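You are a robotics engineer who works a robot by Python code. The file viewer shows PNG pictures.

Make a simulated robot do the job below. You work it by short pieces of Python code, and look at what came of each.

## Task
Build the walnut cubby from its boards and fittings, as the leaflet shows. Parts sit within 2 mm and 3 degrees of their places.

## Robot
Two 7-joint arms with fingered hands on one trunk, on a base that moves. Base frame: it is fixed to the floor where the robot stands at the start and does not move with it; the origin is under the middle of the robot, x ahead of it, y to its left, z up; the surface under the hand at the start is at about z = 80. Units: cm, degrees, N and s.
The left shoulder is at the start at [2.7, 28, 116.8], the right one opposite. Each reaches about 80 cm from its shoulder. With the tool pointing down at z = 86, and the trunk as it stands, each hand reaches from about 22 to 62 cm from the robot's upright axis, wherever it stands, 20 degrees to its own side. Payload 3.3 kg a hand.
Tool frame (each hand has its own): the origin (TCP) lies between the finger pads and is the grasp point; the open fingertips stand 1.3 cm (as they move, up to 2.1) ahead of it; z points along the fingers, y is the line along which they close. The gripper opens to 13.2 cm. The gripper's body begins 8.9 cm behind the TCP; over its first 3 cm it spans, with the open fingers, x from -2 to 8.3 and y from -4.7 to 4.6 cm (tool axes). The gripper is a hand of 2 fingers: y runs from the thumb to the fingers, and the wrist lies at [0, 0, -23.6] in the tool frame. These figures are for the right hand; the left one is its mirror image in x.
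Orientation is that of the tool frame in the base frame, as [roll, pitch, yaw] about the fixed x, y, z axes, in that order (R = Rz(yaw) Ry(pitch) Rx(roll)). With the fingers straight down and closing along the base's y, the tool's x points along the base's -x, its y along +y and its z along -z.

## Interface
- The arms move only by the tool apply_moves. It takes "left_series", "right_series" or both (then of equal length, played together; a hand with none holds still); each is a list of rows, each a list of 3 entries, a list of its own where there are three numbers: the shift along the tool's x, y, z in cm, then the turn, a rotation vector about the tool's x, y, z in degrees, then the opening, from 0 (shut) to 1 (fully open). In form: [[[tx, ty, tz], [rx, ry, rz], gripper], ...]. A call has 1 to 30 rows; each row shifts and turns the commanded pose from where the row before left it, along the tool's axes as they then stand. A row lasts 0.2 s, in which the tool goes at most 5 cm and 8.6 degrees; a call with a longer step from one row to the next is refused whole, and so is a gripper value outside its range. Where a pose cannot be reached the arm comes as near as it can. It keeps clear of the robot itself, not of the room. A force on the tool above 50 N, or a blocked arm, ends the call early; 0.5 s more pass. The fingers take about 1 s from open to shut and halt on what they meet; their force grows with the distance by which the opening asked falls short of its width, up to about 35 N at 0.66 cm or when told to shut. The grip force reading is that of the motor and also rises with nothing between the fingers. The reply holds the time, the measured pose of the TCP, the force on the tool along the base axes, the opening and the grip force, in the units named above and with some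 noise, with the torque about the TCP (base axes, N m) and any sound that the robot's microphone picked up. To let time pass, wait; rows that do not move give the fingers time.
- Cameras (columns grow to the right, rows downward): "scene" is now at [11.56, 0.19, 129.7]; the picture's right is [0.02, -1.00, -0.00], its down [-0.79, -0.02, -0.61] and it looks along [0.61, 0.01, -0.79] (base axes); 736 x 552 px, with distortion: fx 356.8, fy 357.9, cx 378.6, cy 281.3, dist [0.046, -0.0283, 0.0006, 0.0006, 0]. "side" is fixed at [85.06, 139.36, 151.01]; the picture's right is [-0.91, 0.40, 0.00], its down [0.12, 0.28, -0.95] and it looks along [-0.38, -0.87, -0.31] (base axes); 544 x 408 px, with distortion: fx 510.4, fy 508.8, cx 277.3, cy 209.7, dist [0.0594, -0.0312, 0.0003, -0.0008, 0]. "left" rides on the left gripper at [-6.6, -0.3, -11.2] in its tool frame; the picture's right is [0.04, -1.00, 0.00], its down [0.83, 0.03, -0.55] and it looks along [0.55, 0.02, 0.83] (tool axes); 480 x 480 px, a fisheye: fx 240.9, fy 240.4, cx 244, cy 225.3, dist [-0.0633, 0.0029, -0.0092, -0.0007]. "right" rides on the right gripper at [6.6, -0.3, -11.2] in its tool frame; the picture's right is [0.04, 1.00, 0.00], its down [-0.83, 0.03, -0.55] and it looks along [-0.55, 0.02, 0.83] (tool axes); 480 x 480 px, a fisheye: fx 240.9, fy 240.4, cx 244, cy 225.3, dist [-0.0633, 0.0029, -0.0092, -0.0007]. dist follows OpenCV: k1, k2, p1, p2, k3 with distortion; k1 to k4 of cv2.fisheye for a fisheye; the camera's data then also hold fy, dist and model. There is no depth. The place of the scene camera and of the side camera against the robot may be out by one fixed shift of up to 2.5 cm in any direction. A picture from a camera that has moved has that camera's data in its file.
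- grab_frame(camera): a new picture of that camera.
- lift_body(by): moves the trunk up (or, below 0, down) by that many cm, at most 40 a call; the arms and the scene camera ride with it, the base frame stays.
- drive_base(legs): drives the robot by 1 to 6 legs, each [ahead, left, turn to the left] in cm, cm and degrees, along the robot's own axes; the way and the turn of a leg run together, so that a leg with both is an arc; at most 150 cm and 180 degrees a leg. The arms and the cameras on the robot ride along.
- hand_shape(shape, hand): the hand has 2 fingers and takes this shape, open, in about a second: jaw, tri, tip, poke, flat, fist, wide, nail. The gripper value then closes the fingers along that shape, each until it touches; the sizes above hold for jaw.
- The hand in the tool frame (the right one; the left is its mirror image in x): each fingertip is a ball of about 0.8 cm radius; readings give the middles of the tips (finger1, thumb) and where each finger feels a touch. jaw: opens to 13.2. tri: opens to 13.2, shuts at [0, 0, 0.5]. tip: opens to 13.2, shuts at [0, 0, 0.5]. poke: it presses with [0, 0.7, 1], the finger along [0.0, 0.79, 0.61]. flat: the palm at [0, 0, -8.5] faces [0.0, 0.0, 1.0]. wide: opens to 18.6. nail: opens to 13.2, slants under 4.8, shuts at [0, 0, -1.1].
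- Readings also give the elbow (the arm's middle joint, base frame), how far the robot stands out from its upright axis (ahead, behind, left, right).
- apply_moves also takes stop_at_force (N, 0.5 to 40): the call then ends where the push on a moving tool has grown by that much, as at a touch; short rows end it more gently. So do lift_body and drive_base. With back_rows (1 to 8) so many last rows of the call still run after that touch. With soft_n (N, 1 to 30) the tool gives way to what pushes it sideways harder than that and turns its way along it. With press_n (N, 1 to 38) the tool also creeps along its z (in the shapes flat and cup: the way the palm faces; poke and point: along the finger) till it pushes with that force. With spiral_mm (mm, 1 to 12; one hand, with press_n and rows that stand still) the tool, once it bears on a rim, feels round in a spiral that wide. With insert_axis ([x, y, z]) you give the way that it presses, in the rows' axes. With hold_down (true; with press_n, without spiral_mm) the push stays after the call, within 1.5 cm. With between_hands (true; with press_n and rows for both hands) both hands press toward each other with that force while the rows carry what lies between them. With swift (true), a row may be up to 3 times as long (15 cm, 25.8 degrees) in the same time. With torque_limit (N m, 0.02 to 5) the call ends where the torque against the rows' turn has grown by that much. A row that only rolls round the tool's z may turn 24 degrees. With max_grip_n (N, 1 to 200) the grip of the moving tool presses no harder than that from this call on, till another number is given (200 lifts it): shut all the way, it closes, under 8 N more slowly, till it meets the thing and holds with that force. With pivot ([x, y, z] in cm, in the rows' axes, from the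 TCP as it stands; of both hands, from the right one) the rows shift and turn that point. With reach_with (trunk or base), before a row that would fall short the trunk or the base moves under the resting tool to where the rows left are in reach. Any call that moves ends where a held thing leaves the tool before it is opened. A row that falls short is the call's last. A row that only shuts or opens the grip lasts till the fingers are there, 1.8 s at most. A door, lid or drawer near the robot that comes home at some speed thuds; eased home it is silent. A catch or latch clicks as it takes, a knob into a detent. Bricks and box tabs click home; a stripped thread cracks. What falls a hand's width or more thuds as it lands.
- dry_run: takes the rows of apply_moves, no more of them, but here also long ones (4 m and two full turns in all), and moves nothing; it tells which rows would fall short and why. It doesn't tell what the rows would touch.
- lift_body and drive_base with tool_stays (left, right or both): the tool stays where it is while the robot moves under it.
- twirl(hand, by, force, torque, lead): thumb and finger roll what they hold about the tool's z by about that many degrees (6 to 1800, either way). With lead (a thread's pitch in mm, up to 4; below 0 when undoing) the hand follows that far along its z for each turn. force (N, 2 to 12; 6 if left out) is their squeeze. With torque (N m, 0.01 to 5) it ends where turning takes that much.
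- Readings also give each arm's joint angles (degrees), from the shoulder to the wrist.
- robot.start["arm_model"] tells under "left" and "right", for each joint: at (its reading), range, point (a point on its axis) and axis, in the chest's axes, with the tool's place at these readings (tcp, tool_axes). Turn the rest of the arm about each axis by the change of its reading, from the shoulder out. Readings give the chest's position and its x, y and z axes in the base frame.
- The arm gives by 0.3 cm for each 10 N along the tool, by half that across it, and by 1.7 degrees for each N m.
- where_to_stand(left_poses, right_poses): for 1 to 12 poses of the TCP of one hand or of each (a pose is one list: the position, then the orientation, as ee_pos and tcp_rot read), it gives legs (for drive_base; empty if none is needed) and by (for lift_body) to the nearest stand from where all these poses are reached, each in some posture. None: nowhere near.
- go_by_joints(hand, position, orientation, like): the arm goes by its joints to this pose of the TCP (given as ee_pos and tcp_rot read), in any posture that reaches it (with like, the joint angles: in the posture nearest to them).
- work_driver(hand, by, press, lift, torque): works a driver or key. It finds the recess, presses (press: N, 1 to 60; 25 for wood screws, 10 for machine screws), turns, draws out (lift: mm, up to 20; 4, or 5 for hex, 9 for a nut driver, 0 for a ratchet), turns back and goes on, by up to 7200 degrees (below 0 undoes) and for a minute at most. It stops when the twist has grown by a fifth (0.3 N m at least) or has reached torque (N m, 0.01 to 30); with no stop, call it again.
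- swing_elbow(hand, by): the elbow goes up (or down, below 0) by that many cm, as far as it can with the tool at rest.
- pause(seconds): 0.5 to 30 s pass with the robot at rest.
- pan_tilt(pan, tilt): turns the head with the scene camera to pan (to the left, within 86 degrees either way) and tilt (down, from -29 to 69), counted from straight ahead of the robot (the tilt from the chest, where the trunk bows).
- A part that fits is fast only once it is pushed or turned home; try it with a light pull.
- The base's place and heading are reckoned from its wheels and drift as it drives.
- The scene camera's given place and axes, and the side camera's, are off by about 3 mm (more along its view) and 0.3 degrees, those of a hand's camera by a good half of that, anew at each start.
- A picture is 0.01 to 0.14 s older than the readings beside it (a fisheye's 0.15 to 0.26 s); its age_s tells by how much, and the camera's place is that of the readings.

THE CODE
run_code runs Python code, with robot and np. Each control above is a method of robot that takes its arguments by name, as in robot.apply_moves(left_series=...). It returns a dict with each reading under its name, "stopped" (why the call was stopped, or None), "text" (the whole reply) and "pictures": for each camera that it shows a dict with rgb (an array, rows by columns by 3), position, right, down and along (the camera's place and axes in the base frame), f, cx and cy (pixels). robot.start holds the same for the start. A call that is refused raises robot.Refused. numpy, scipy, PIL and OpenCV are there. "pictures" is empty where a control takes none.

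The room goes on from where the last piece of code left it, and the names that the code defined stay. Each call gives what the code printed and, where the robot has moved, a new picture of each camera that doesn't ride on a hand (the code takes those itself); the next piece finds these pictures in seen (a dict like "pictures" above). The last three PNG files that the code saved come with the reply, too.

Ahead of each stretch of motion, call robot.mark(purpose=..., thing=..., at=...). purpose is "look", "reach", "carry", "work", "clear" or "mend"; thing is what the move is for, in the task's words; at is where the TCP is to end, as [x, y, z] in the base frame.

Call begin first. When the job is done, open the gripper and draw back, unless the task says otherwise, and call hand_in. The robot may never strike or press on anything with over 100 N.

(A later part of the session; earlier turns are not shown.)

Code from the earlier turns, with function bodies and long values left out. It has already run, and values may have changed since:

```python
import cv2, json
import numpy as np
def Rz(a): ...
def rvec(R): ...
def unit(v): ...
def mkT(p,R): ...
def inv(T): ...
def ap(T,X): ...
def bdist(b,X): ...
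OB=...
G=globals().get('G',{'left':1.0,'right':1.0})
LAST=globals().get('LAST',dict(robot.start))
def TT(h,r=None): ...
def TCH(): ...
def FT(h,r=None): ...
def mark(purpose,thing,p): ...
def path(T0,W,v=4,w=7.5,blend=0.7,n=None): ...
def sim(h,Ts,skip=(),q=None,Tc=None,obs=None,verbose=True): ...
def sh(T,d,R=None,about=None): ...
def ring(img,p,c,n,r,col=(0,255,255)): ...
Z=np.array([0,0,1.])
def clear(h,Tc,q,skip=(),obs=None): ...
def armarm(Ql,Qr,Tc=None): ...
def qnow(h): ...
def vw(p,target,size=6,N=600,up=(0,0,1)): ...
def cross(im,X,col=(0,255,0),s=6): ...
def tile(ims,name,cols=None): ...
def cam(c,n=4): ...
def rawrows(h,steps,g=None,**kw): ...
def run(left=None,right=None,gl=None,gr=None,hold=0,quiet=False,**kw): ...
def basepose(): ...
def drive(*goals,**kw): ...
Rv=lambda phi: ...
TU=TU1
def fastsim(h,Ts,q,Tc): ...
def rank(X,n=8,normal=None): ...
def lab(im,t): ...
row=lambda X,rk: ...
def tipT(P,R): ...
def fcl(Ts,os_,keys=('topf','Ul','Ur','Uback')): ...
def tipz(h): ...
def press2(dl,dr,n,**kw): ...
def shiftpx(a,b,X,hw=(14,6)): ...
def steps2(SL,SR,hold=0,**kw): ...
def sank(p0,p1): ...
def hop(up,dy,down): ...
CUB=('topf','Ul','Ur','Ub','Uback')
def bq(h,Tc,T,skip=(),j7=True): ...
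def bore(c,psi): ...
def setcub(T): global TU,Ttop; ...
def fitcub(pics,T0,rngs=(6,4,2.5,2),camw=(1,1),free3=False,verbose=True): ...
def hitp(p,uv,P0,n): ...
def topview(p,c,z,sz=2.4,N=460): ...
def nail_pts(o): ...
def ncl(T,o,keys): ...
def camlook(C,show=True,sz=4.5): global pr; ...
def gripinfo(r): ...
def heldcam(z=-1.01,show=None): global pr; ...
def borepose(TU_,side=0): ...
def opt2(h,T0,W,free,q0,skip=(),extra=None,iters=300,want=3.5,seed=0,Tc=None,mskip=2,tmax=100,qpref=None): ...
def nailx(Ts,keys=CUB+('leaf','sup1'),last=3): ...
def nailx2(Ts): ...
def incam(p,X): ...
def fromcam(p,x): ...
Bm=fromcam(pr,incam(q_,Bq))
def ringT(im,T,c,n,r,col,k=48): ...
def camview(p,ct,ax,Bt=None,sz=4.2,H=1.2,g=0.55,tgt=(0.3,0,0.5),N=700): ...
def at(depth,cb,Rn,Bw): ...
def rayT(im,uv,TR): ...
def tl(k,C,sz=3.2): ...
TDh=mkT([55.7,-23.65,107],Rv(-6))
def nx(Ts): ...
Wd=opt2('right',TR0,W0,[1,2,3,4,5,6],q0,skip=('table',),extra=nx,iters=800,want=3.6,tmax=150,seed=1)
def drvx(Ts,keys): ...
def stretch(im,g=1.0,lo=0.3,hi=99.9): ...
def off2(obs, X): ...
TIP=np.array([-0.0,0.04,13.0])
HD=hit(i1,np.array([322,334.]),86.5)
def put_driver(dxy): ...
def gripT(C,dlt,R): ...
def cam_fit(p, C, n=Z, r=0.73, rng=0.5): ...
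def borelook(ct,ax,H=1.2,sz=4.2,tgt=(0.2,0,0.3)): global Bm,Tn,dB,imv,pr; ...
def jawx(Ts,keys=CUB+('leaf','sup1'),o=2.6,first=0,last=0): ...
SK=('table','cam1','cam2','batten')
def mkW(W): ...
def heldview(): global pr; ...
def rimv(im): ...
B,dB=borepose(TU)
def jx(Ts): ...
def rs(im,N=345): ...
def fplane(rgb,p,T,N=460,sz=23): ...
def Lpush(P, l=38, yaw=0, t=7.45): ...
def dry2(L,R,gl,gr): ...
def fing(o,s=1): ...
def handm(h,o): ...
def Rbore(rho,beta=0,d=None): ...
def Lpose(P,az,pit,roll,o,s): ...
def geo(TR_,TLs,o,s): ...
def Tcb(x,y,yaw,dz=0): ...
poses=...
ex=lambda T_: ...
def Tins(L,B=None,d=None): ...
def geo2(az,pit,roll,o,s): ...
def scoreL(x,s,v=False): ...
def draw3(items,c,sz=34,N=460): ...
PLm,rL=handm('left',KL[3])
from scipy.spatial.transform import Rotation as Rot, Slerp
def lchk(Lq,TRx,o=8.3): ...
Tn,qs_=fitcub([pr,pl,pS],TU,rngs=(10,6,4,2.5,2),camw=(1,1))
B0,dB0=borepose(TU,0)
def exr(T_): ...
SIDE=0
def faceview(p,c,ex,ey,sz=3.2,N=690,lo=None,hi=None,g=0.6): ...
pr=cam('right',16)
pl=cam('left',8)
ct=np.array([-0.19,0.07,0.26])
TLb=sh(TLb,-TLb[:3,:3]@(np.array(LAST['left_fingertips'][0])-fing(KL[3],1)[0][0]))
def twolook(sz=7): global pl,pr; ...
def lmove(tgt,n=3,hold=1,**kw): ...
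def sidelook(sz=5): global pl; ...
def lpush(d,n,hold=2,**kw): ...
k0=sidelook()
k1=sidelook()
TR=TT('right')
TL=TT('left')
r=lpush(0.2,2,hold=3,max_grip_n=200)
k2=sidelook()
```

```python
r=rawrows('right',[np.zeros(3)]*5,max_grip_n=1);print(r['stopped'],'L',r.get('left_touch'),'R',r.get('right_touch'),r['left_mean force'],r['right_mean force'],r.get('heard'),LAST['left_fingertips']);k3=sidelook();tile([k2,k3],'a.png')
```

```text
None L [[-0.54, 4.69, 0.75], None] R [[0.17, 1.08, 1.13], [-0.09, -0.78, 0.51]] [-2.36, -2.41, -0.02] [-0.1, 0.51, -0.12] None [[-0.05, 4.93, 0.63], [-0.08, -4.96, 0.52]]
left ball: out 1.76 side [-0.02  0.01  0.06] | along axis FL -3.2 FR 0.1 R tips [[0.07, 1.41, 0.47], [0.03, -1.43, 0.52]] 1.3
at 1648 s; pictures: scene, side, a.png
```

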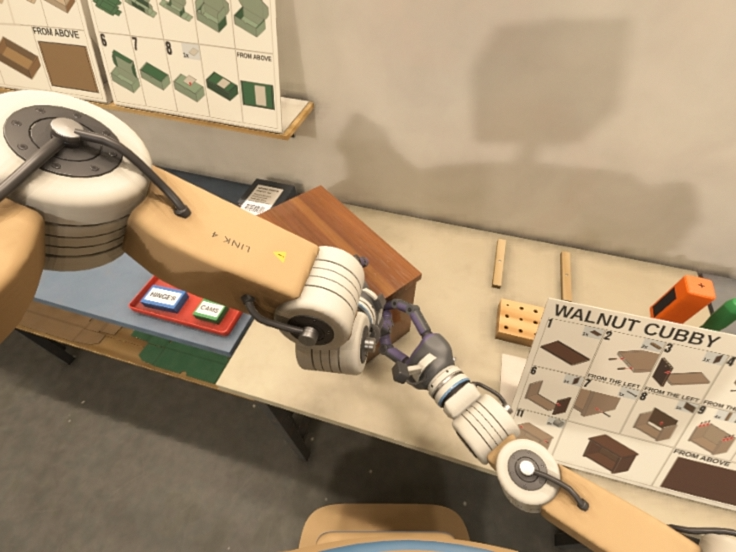

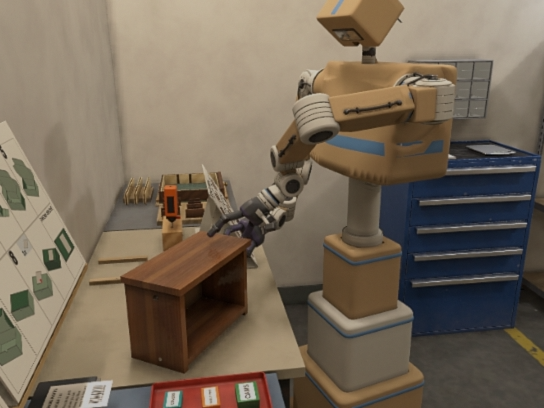

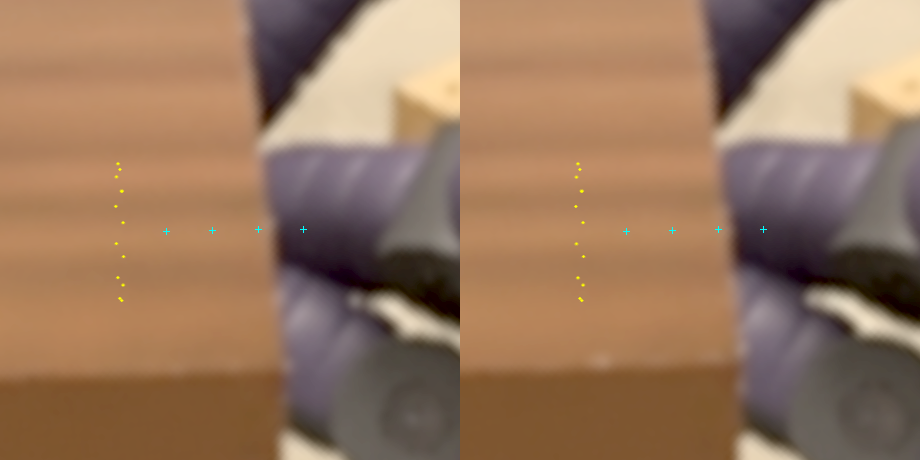

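```python
def cubnow():
    p=cam('right',6);Tn_,q=fitcub([p],TU,rngs=(4,3,2),camw=(1.5,1.5),verbose=False);b_,d_=borepose(Tn_,SIDE);b_=fromcam(p,incam(q[0],b_));print('bore now: along %.2f'%((b_-Bm)@dB),'in tool',ap(inv(p['TR']),b_).round(2));return p
p1=cubnow()
r=lpush(0.15,2,hold=3);print(LAST['left_fingertips'],r['right_mean force']);k4=sidelook();p2=cubnow();tile([k3,k4],'a.png')
```

```text
bore now: along 0.01 in tool [-0.12  0.02  1.59]
None L [[-0.44, 4.64, 0.81], None] R [[0.22, 1.11, 1.1], [-0.17, -0.71, 0.49]] [-2.79, -2.24, -0.48] None
[[-0.02, 5.06, 0.46], [-0.08, -4.96, 0.52]] [-1.63, 0.97, 0.72]
left ball: out 1.78 side [-0.25  0.18  0.16] | along axis FL -3.7 FR -0.2 R tips [[0.07, 1.41, 0.47], [0.03, -1.43, 0.52]] 0.8
bore now: along 0.02 in tool [-0.15  0.04  1.6 ]
at 1649 s; pictures: scene, side, a.png
```

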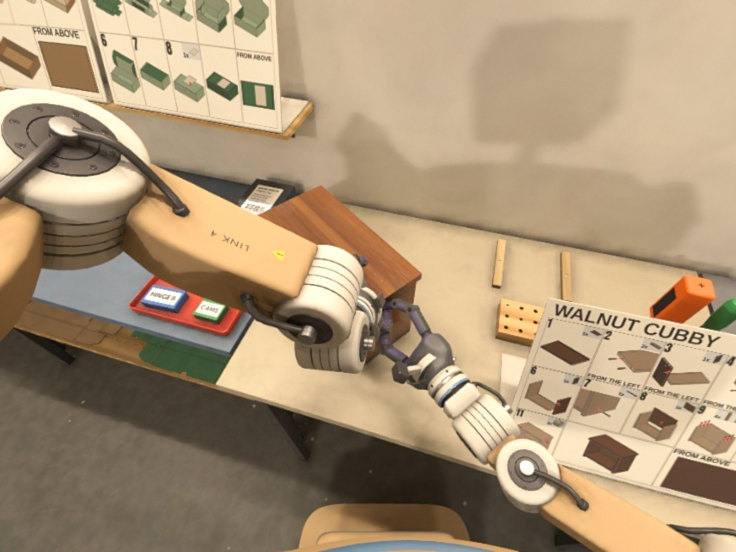

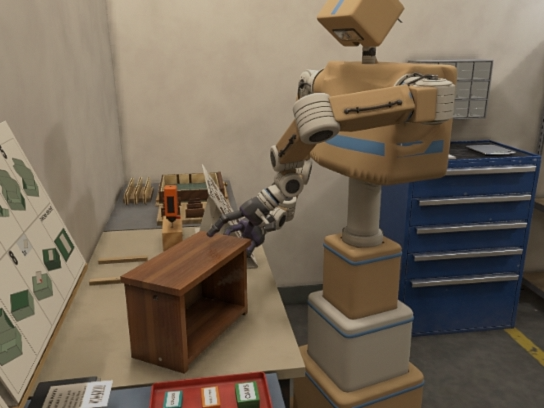

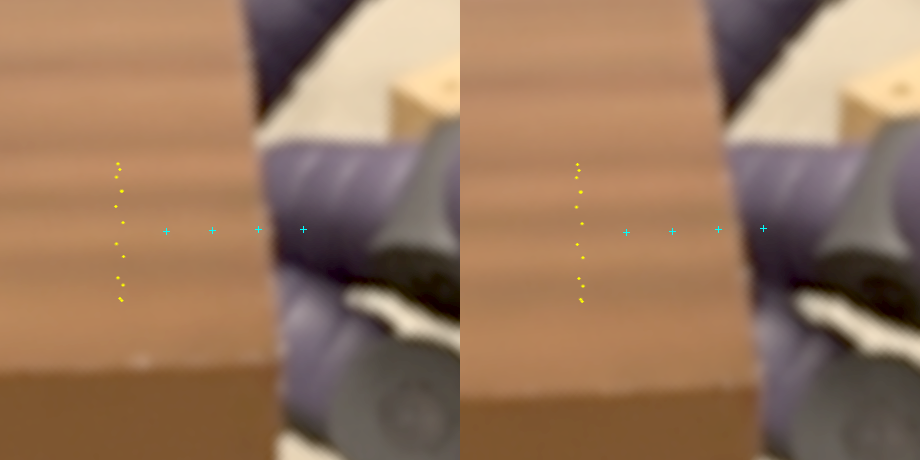

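```python
TR=pr['TR'];ims=[]
for p in (pr,p1,p2):
    q=dict(pr,rgb=p['rgb']);im=stretch(vw(q,ap(TR,ct),6,460,up=TR[:3,0]),0.6)
    for x in range(30,460,50):
        for y in range(30,460,50): cv2.circle(im['rgb'],(x,y),1,(0,255,0),-1)
    ims.append(im)
pS=cam('scene',12);pD=cam('side',12)
ims+= [stretch(vw(pS,Bm-dB*1.2,10,460,up=Z),0.6),stretch(vw(pD,Bm-dB*1.2,14,460,up=Z),0.6),stretch(vw(pl,Bm-dB*1.2,12,460,up=Z),0.6)]
tile(ims,'a.png',cols=3)
```

```text
at 1649 s; pictures: a.png
```

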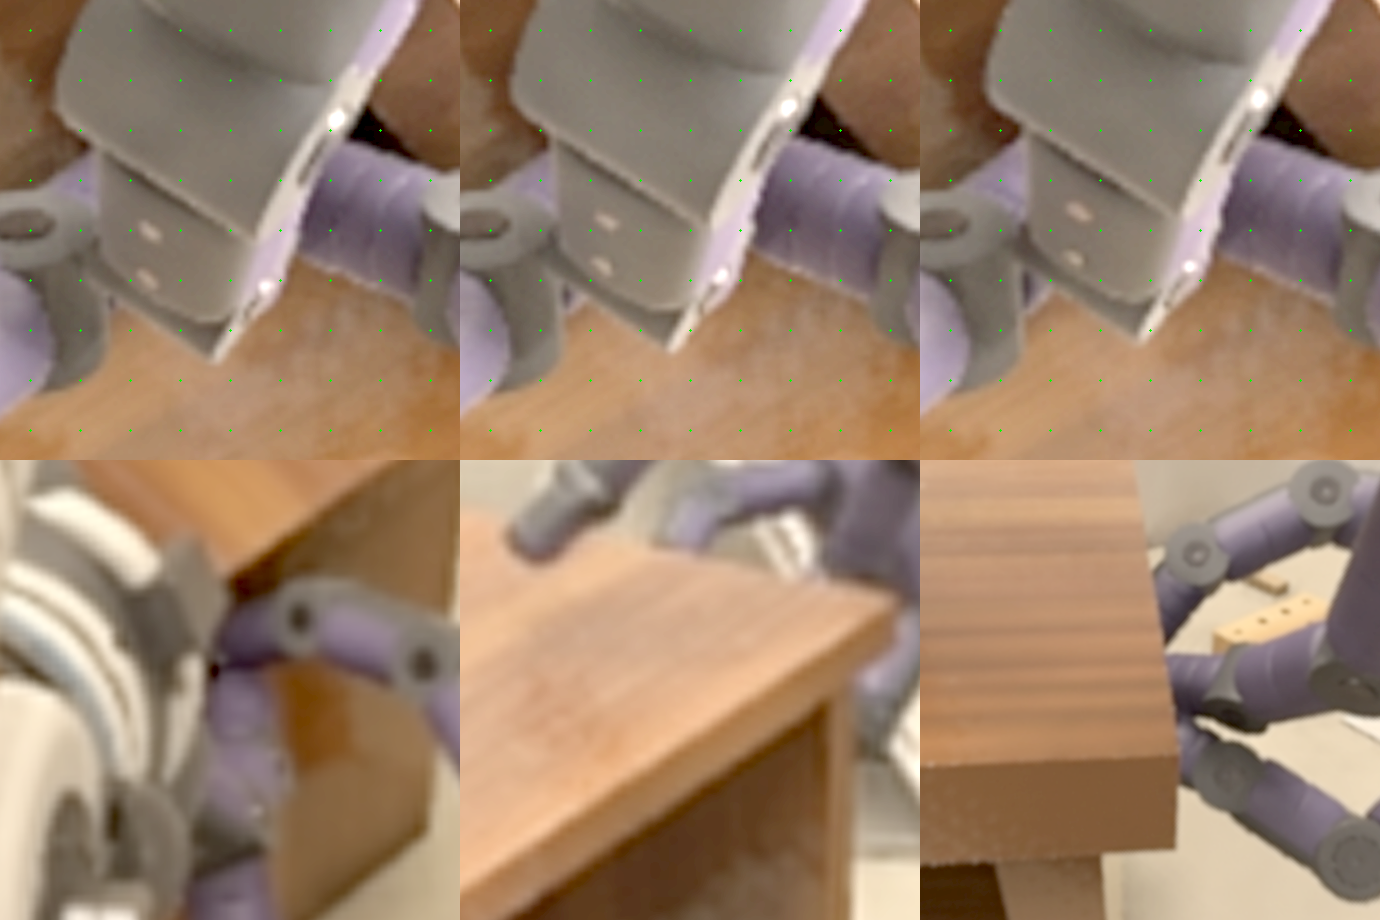

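```python
r=lpush(0.25,3,hold=3);print(LAST['left_fingertips'],r['right_mean force']);k5=sidelook();p3=cubnow()
def rview(p):
    q=dict(pr,rgb=p['rgb']);im=stretch(vw(q,ap(pr['TR'],ct),6,460,up=pr['TR'][:3,0]),0.6)
    for x in range(30,460,50):
        for y in range(30,460,50): cv2.circle(im['rgb'],(x,y),1,(0,255,0),-1)
    return im
tile([k4,k5,rview(p2),rview(p3)],'a.png',cols=2)
```

```text
None L [[-0.35, 4.79, 0.72], None] R [[0.34, 1.2, 1.14], [0.11, -1.01, 0.7]] [-3.02, -3.79, 0.64] None
[[0.01, 4.85, 0.54], [-0.08, -4.96, 0.52]] [-1.17, 0.98, 0.51]
left ball: out 1.38 side [-0.1   0.07  0.07] | along axis FL -4.8 FR 0.2 R tips [[0.07, 1.41, 0.47], [-0.06, -1.4, 0.48]] 0.6
bore now: along 0.02 in tool [-0.13  0.02  1.59]
at 1651 s; pictures: scene, side, a.png
```

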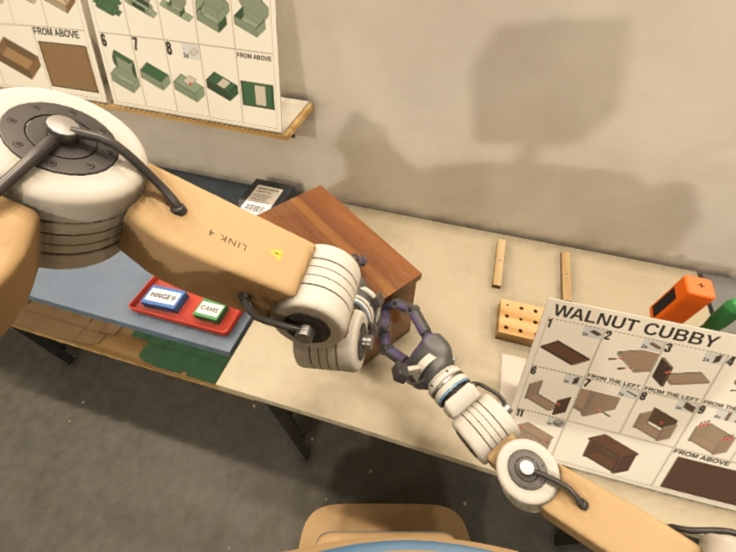

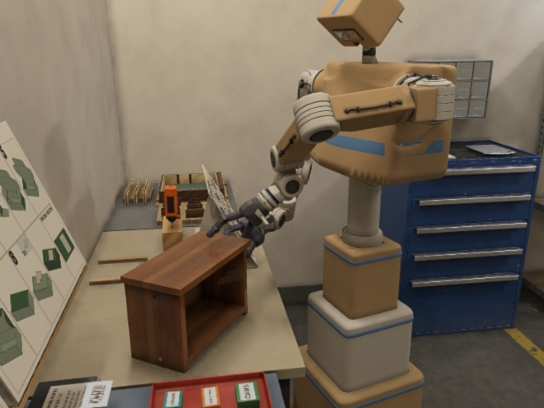

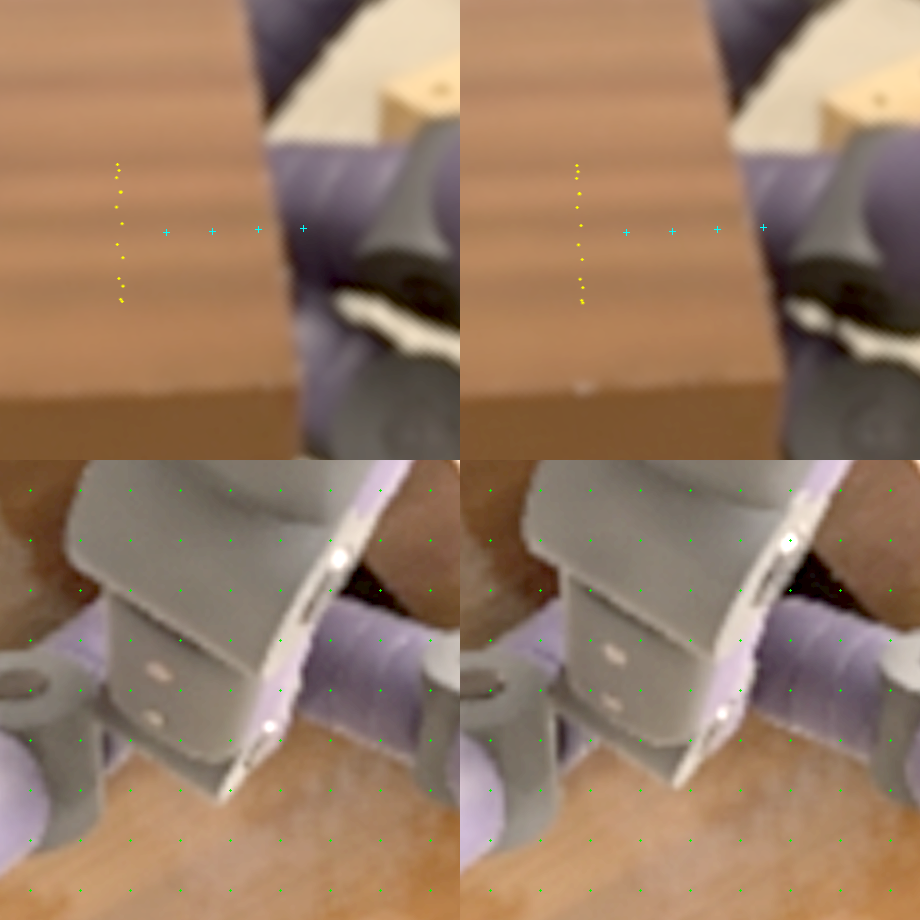

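```python
TR=TT('right');TL=TT('left');xr=TR[:3,0];XL=ap(TL,handm('left',8.1)[0])
def rchk(T,o):
    P,r_=handm('right',o);X=ap(T,P);return round(float((np.min([bdist(OB[q],X) for q in CUB],0)-r_).min()),2),round(float((np.linalg.norm(X[:,None]-XL[None],axis=-1)-r_[:,None]-rL[None]).min()),2)
xf=unit(xr-dB0*(xr@dB0));setcub(Tn)
print(rchk(TR,1.2))
for dx,bk,o in ((0,0.15,2.3),(0,0.3,2.3),(0.7,0.4,2.5),(1.5,0.7,2.6),(2.2,1.2,2.6),(2.6,2.5,2.6),(2.8,4.5,2.6)): print(dx,bk,o,rchk(sh(TR,-xf*dx-dB0*bk),o))
```

```text
(0.23, -0.14)
0 0.15 2.3 (0.05, 0.38)
0 0.3 2.3 (0.12, 0.37)
0.7 0.4 2.5 (0.48, 0.55)
1.5 0.7 2.6 (0.94, 0.97)
2.2 1.2 2.6 (1.43, 1.52)
2.6 2.5 2.6 (2.69, 2.34)
2.8 4.5 2.6 (4.39, 3.75)
at 1651 s; pictures: none, as the robot has not moved
```

```python
mark('clear','cam lock',TR[:3,3]-xf*3-dB0*5)
P_=[(0,0.05),(0,0.1),(0.1,0.15),(0.7,0.4),(1.5,0.8),(2.2,1.4),(2.8,2.8),(3.2,5.0)]
S_=[-xf*a-dB0*b for a,b in P_];S_=np.diff([np.zeros(3)]+S_,axis=0)
r=rawrows('right',[TR[:3,:3].T@s for s in S_]+[np.zeros(3)]*2,g=0.18);G['right']=0.18
print(r['stopped'],'L',r.get('left_touch'),'R',r.get('right_touch'),r.get('left_mean force'),r.get('heard'),LAST['left_fingertips'],LAST['right_opening'])
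k6=sidelook();pr=cam('right',10);pS=cam('scene',12)
im=stretch(vw(pr,Bm-dB*0.5,6,690,up=Z),0.55);ring(im['rgb'],im,Bm,dB,0.75,(255,255,0))
tile([im,stretch(vw(pS,Bm-dB*0.6,8,690,up=Z),0.55)],'a.png')
```

```text
None L None R None [-0.23, 0.14, -0.02] None [[0.07, 4.84, 0.54], [-0.08, -4.96, 0.52]] 2.23
left ball: out 1.04 side [-0.02  0.02  0.09] | along axis FL -0.1 FR -0.8 R tips [[0.04, 2.01, 0.66], [0.02, -2.0, 0.47]] 0.1
at 1653 s; pictures: scene, side, a.png
```

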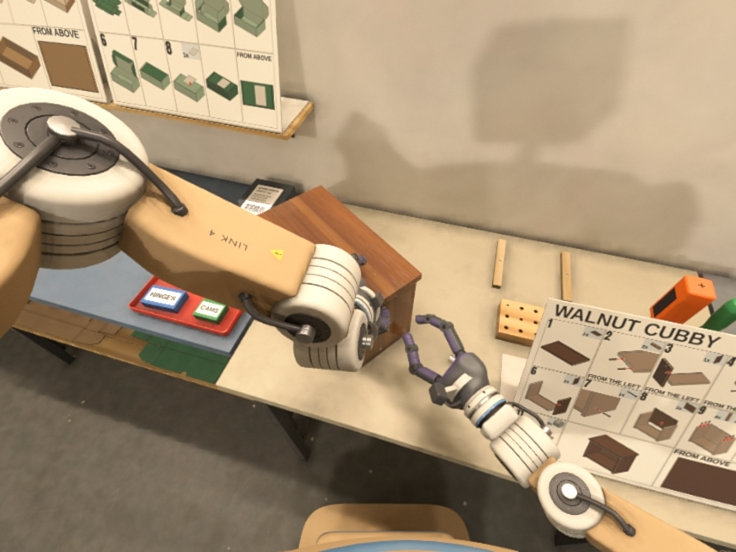

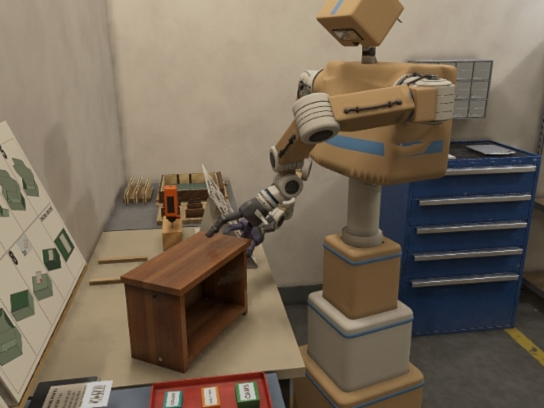

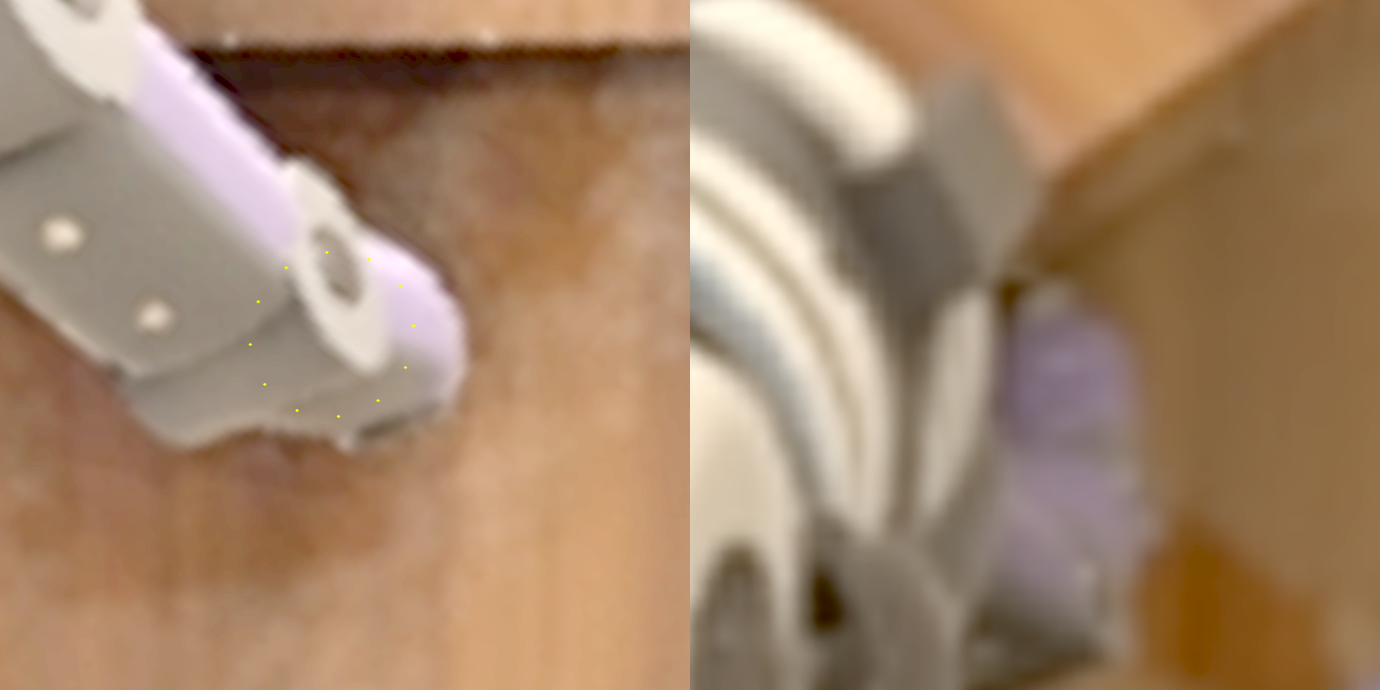

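```python
mark('work','cam lock',TT('left')[:3,3]+dB0*0.6)
r=lpush(0.62,6,hold=3);print(LAST['left_fingertips']);k7=sidelook();p4=cubnow()
```

```text
None L [[-0.25, 4.57, 0.77], None] R None [-1.62, -1.51, -0.06] None
[[-0.03, 5.08, 0.46], [-0.08, -4.96, 0.52]]
left ball: out 0.83 side [-0.14  0.1   0.04] | along axis FL -3.5 FR 0.3 R tips [[0.04, 2.01, 0.66], [0.02, -2.0, 0.47]] 0.0
bore now: along 0.09 in tool [ 3.78 -0.13  6.25]
at 1656 s; pictures: scene, side
```

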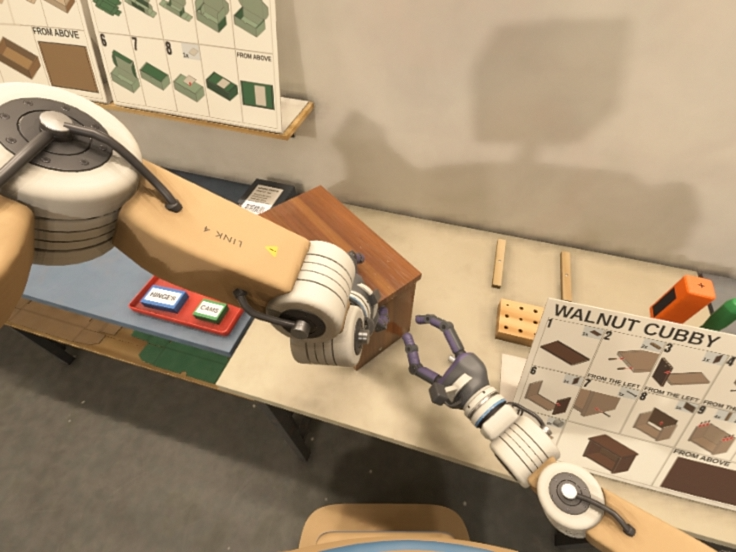

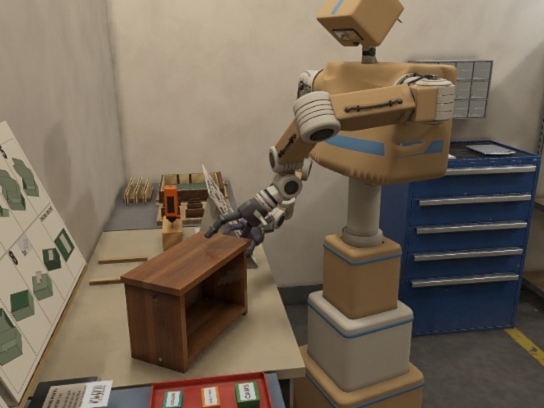

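```python
TL=TT('left');W=[sh(TL,-dB0*1.2),sh(TL,-dB0*2.6+xr*3.3),sh(TL,-dB0*2.0+xr*3.5+Z*6.5)]
Lq=path(TL,W,v=1.6);lchk(Lq,TT('right'));mark('clear','cam lock',W[-1][:3,3])
r=run(left=Lq);print(r.get('heard'))
pr=cam('right',12);Tn,qs_=fitcub([pr],TU,rngs=(4,3,2),camw=(1.5,1.5));Bq,dq=borepose(Tn,0);Bm=fromcam(pr,incam(qs_[0],Bq));print(Bm.round(2))
pS=cam('scene',12)
tile([faceview(pr,Bm,-np.cross(Z,dB0),Z,sz=3.2,g=0.7),stretch(vw(pS,Bm,8,690,up=Z),0.55)],'a.png')
```

```text
cub [0.4 1.2 1.1 1.  1.  1.3 2.4 3.6 4.1] 
 rh  [ 4.5  4.3  5.   5.9  6.8  7.8  8.9  9.9 10.3]
t 1657.8 stopped: None chest z 137.94 {}
  left p [ 39.97  30.   109.84] z [0.778, 0.022, -0.628] y [-0.517, -0.546, -0.659] F [-0.2 -0.6 -0.8] M [ 0.05 -0.03 -0.04] open 8.17 gf 0.1 tips [[-0.02, 4.96, 0.47], [-0.08, -4.96, 0.52]] q [101, -4, -119, 112, -72, -51, 49]
None
n 119 mad 0.05 centre [50.81 39.3 ] yaw 53.45 d [ 0.17  0.06 -0.06] cams [[-0.0, -0.0, 0.04, 0.04, -0.07, 0.0]]
[41.47 27.55 97.44]
at 1658 s; pictures: scene, side, a.png
```

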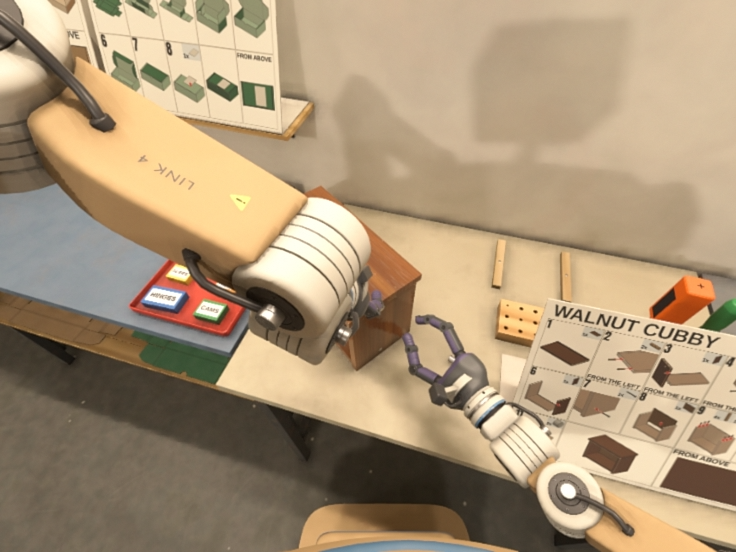

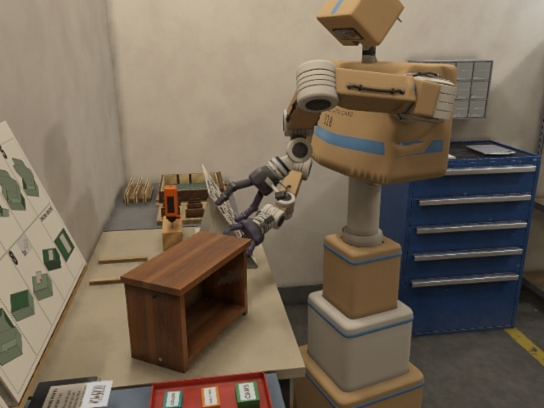

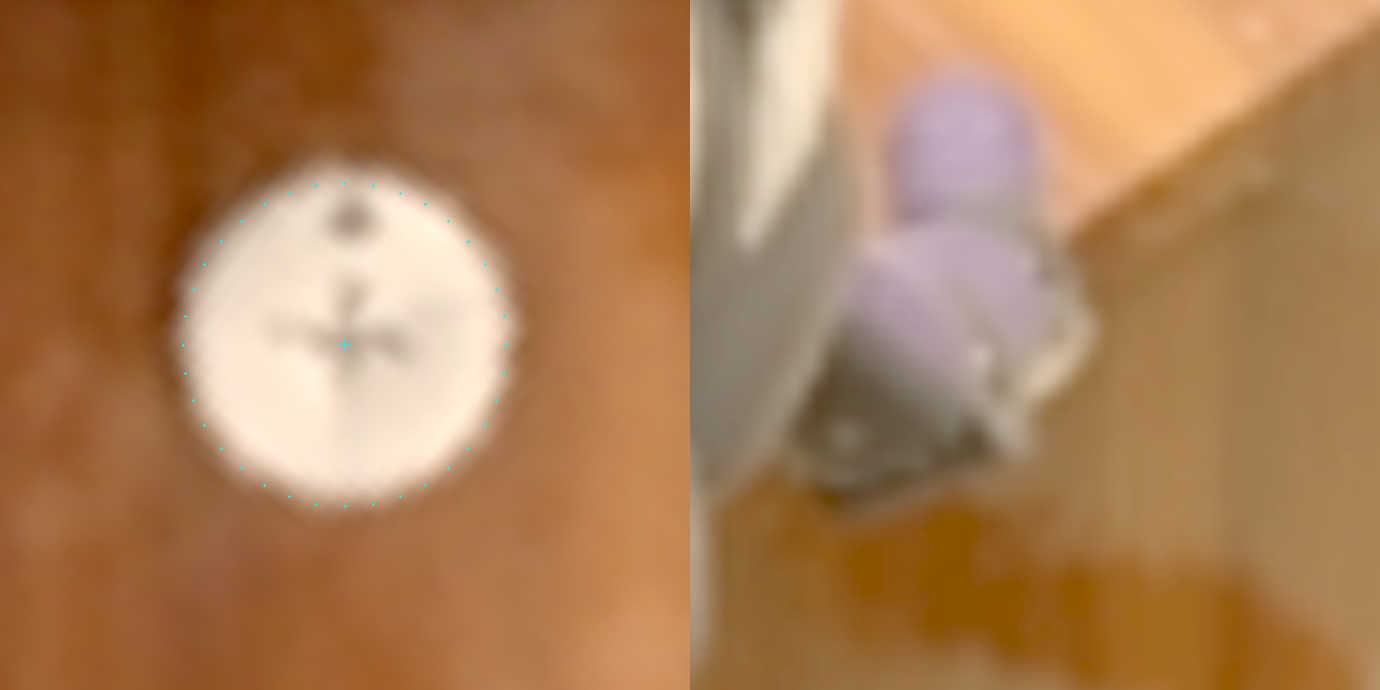

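```python
setcub(Tn);B0,dB0=borepose(TU,0)
for w in Wd: print(w[:3,3].round(1),w[:3,2].round(2),w[:3,0].round(2))
print(TIP,HD,basepose())
for k in ('leaf','sup1','drv','green'): print(k,OB[k])
```

```text
[34.7 19.1 97.6] [ 0.61  0.79 -0.  ] [-0.  0.  1.]
[33.3 16.8 96.5] [0.55 0.83 0.1 ] [-0.45  0.19  0.87]
[30.9  9.7 97.5] [ 0.46  0.88 -0.11] [-0.7   0.43  0.57]
[ 34.9  12.7 107.7] [-0.07  0.97 -0.24] [-1.   -0.08 -0.05]
[ 33.4  12.3 108.8] [-0.36  0.73 -0.58] [-0.53 -0.67 -0.52]
[ 47.9  13.7 110.6] [-0.33  0.55 -0.77] [-0.05 -0.83 -0.56]
[ 54.5  -3.  108. ] [-0.02  0.39 -0.92] [ 0.6  -0.74 -0.32]
[ 55.7 -23.6 107. ] [-0. -0. -1.] [ 0.99 -0.1   0.  ]
[-0.    0.04 13.  ] [ 55.79 -23.67  86.5 ] (np.float64(-2.445916727395816), np.float64(14.637888302169458), np.float64(14.504656114523682))
leaf (array([[  0.86,   0.  ,  -0.52,  17.04],
       [  0.  ,   1.  ,   0.  ,  18.5 ],
       [  0.52,   0.  ,   0.86, -98.26],
       [  0.  ,   0.  ,   0.  ,   1.  ]]), array([ 0.3, 21.2, 15.2]))
sup1 (array([[  1.,   0.,   0., -37.],
       [  0.,   1.,   0.,   4.],
       [  0.,   0.,   1., -87.],
       [  0.,   0.,   0.,   1.]]), array([4.5, 1. , 9. ]))
drv (array([[  1.  ,   0.  ,   0.  , -55.7 ],
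       [  0.  ,   1.  ,   0.  ,  23.65],
       [  0.  ,   0.  ,   1.  , -94.25],
       [  0.  ,   0.  ,   0.  ,   1.  ]]), array([2.3 , 2.25, 8.25]))
green (array([[  1.  ,   0.  ,   0.  , -56.8 ],
       [  0.  ,   1.  ,   0.  ,  32.05],
       [  0.  ,   0.  ,   1.  , -93.65],
       [  0.  ,   0.  ,   0.  ,   1.  ]]), array([1.4 , 1.45, 5.65]))
at 1658 s; pictures: none, as the robot has not moved
```

```python
Tc=TCH();bp=basepose();Tb=mkT([bp[0],bp[1],0],Rz(bp[2]));Tc2=Tcb(6.2,20,13.9);Mb=Tc2@inv(Tc)
TSt=sh(poses['steady'][1],Z*2.5);print(TSt[:3,3])
TL0=TT('left');ql0=qnow('left');Lp=path(TL0,[inv(Mb)@sh(TSt,Z*1.5)],v=2.5,w=6);sim('left',Lp,skip=SK);lchk(Lp,TT('right'),o=4)
TR0=TT('right');q0=qnow('right');Ti=inv(Mb)@Wd[5]
sl=Slerp([0,1],Rot.from_matrix([TR0[:3,:3],Wd[3][:3,:3]]))
W=[mkT([34,16,98],sl(0.5).as_matrix()),mkT([32,12,104],Wd[3][:3,:3]),mkT([33,10,109],Wd[4][:3,:3]),Ti]
XL=ap(Lp[-1],handm('left',1)[0]);PRm,rR=handm('right',3)
def exr(T_):
    e=jawx(T_,o=4);return np.minimum(e,[ (np.linalg.norm(ap(T,PRm)[:,None]-XL[None],axis=-1)-rR[:,None]-rL[None]).min() for T in T_])
Wa=opt2('right',TR0,W,[0,1,2],q0,skip=SK,extra=exr,iters=300,want=3.0,tmax=50)
Rp=path(TR0,Wa,v=4,w=8);print(len(Rp));sim('right',Rp,skip=SK)
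for T in Rp[::2]: print(np.round(T[:3,3],1),np.round(T[:3,2],2),np.round(T[:3,0],2))
Q,E=fastsim('right',Rp,q0,Tc);q1=Q[-1]
for f in (0.33,0.66,1): print('ride',clear('right',Tcb(bp[0]+(6.2-bp[0])*f,bp[1]+(20-bp[1])*f,14),q1[None],SK))
Rq=path(Wd[5],Wd[6:],v=4,w=8);Q,E=fastsim('right',Rq,q1,Tc2);print(max(E),clear('right',Tc2,Q,SK)[0].round(1),Q[-1].round())
```

```text
[ 50.62  39.09 105.06]
sim left n 11 err 0.0@9 clear 6.5 self@0 margin 15 j5@0 qend [  96.    6. -106.   75.  -66.    0.   41.]
 cub [5.2 5.1 4.9 4.7 4.5 4.4 4.2 4.1 3.9 3.8 3.7] 
 rh  [12.  12.  12.  12.  12.1 12.2 12.3 12.4 12.5 12.7 12.8]
J 4.7 L 19 clear 1.7 sup1@3 extra 4.6 margin 18 err 0.0 [ 88.  39. -92.  84. -66.  33. -29.]
J 2.3 L 19 clear 3.6 leaf@7 extra 4.7 margin 21 err 0.0 [ 90.  39. -96.  85. -63.  34. -27.]
21
sim right n 21 err 0.0@6 clear 3.7 leaf@10 margin 21 j5@20 qend [ 90.  39. -96.  85. -63.  34. -27.]
[38.5 21.2 96.1] [ 0.64  0.77 -0.08] [-0.58  0.54  0.61]
[34.4 23.4 97.7] [ 0.51  0.86 -0.03] [-0.76  0.47  0.45]
[31.  24.8 99.6] [ 0.36  0.93 -0.02] [-0.9   0.35  0.26]
[ 32.8  21.8 103.1] [ 0.2   0.98 -0.06] [-0.98  0.2   0.06]
[ 34.8  18.2 106.3] [ 0.04  0.99 -0.12] [-0.99  0.03 -0.13]
[ 34.3  16.6 107.4] [-0.1   0.97 -0.21] [-0.94 -0.17 -0.3 ]
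[ 33.4  15.2 108.2] [-0.23  0.92 -0.32] [-0.82 -0.36 -0.44]
[ 32.4  13.8 108.9] [-0.31  0.84 -0.44] [-0.65 -0.53 -0.54]
[ 33.2  12.2 109.6] [-0.36  0.74 -0.57] [-0.44 -0.67 -0.59]
[ 36.8  10.1 110.2] [-0.36  0.62 -0.7 ] [-0.2  -0.78 -0.59]
[ 39.3   8.8 110.6] [-0.33  0.54 -0.77] [-0.04 -0.83 -0.56]
ride (array([8.09]), ['leaf'])
ride (array([9.06]), ['leaf'])
ride (array([10.6]), ['leaf'])
8.11633700849186e-06 [10.1  8.2  6.9  6.7  6.6  6.8  7.3  7.9  8.4  7.6  7.4  7.5  7.7  8. ] [ 113.   58. -134.   73.  -70.   18. -147.]
at 1658 s; pictures: none, as the robot has not moved
```

```python
Ql,_=fastsim('left',Lp+[Lp[-1]]*(len(Rp)-len(Lp)),ql0,Tc);Qr,_=fastsim('right',Rp,q0,Tc);armarm(Ql,Qr)
mark('reach','electric driver',TDh[:3,3])
r=run(left=Lp,right=Rp,gl=np.linspace(0.4,0,6),gr=np.linspace(0.2,0.43,8),max_grip_n=200)
if not r['stopped']:
    r=drive((6.0,20,13.9))
    print(TT('left')[:3,3].round(1),tipz('left'),TT('right')[:3,3].round(1))
    pS=cam('scene',4);pr=cam('right',6);pl=cam('left',6)
    Tn,qs_=fitcub([pr,pl,pS],TU,rngs=(10,6,4,2.5,2),camw=(1,1))
```

```text
arm-arm 7.7@4
t 1663.0 stopped: None chest z 137.61 {}
  left p [ 41.83  34.29 106.65] z [0.241, -0.062, -0.969] y [-0.25, -0.968, -0.0] F [-0.2 -0.8  0.7] M [-0.02 -0.    0.  ] open 0.0 gf 34.8 tips [[-0.06, 0.48, 0.51], [0.03, -0.44, 0.23]] q [96, 7, -104, 77, -68, -1, 42]
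  right p [ 39.2    9.06 110.54] z [-0.331, 0.539, -0.775] y [-0.943, -0.162, 0.29] F [-0.7  0.7 -0.7] M [-0.03  0.01  0.01] open 5.44 gf 0.1 tips [[0.05, 3.58, 0.62], [-0.05, -3.55, 0.52]] q [89, 40, -94, 88, -64, 32, -26]
base [ 5.71 20.08 13.6 ] None None
[ 50.7  39.1 106.6] 105.28203372825489 [ 47.7  13.9 110.5]
n 549 mad 0.13 centre [50.76 39.45] yaw 53.73 d [-0.05  0.15  0.28] cams [[0.16, 0.06, 0.21, -0.17, -0.05, -0.18], [-0.27, 0.39, -0.01, -0.42, -0.67, -0.68], [0.06, -1.52, -0.21, 1.46, 0.06, 0.21]]
at 1665 s; pictures: scene, side
```

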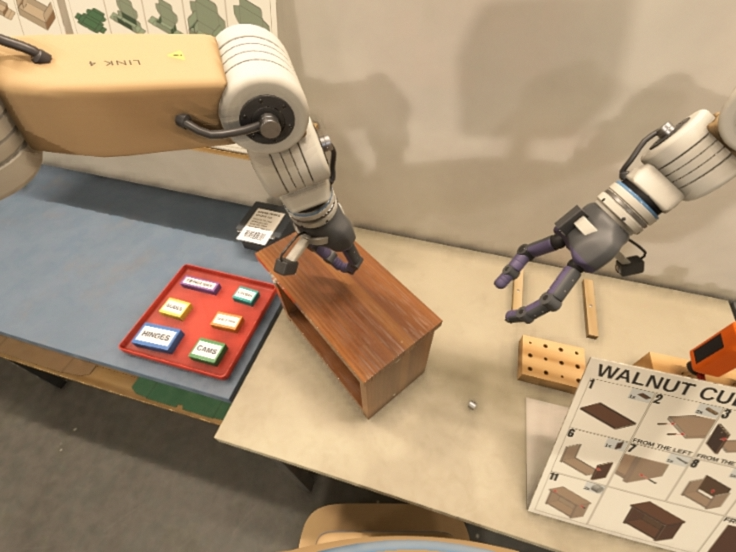

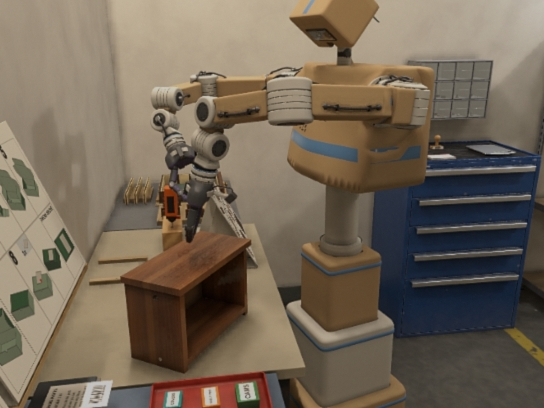

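```python
Rq=path(TT('right'),Wd[6:],v=4,w=8);sim('right',Rq,skip=SK)
r=run(right=Rq,gr=0.43,hold=1)
pr=cam('right',8);T=pr['TR']
im=vw(pr,np.array([55.7,-23.65,102.4]),12,690,up=T[:3,0]);cross(im,np.array([55.7,-23.65,102.4]),(0,255,0))
for t in LAST['right_fingertips']: cross(im,ap(T,t),(0,255,255))
tile([im,topview(pr,np.array([55.7,-23.65]),102.4,7,690)],'a.png')
```

```text
sim right n 14 err 0.0@11 clear 6.4 leaf@4 margin 11 j5@11 qend [ 112.   59. -131.   74.  -72.   17. -147.]
t 1668.7 stopped: None chest z 137.94 {}
  right p [ 55.63 -23.76 107.04] z [-0.005, 0.002, -1.0] y [-0.103, -0.995, -0.002] F [-0.1 -0.7  0.9] M [-0.01  0.04  0.  ] open 5.45 gf 0.1 tips [[0.05, 3.58, 0.62], [-0.05, -3.55, 0.52]] q [111, 60, -128, 74, -74, 15, -148]
at 1669 s; pictures: scene, side, a.png
```

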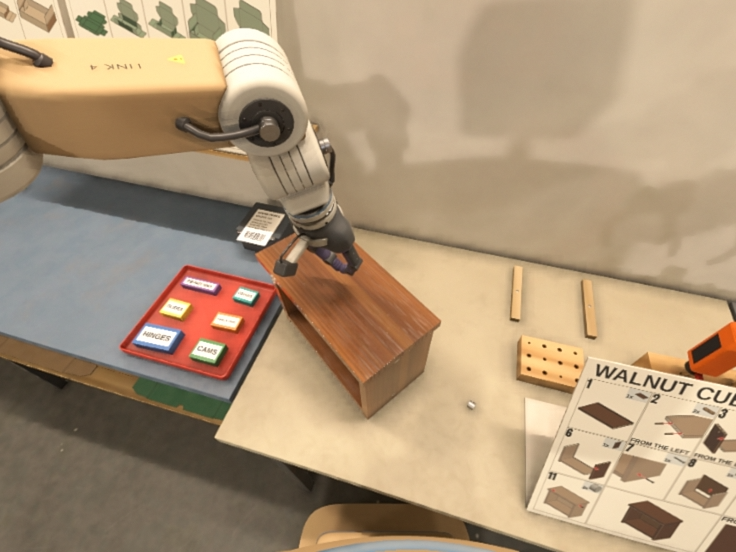

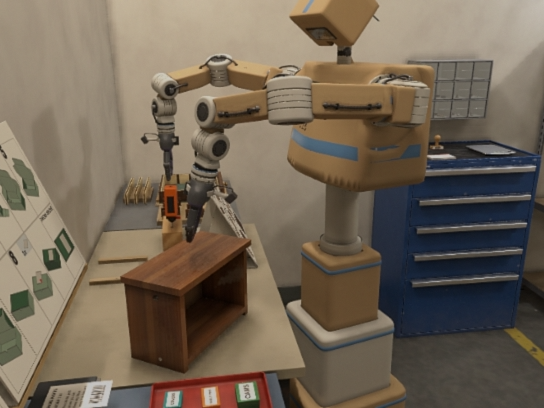

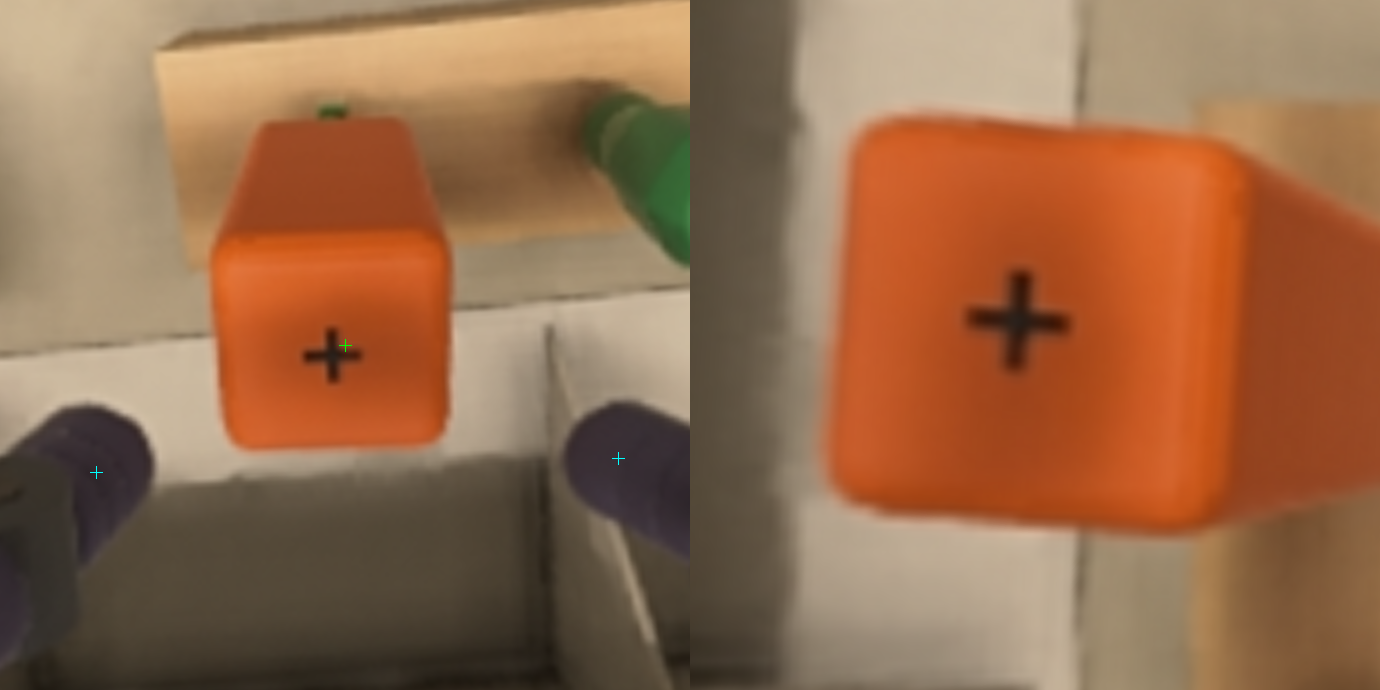

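```python
Dxy=np.array([55.53,-23.40]);Rd=Rv(-4.5)
Tg=mkT([*Dxy,94.6],Rd);mark('reach','electric driver',[*Dxy,93.5])
r=run(right=path(TT('right'),[mkT([*Dxy,104.5],Rd),Tg],v=2.5),gr=0.43,quiet=True);gripinfo(r)
r=rawrows('right',[[0,0,0.2]]*8,stop_at_force=3);gripinfo(r)
```

```text
p [ 55.61 -23.35  94.68] F [-0.7  0.4 -0.5] None touch None tips [[0.05, 3.58, 0.62], [-0.05, -3.55, 0.52]] open 5.45 gf 0.0
p [ 55.66 -23.47  93.57] F [0.2 0.5 1.4] stopped in row 8 (right hand): the force on the tool changed by as much as was asked; the commanded pose now lies on the row's line, as far along as the tool got touch [[-0.21, 2.21, -8.76], None] tips [[0.07, 3.7, 0.51], [-0.05, -3.55, 0.52]] open 5.63 gf 0.1
at 1673 s; pictures: scene, side
```

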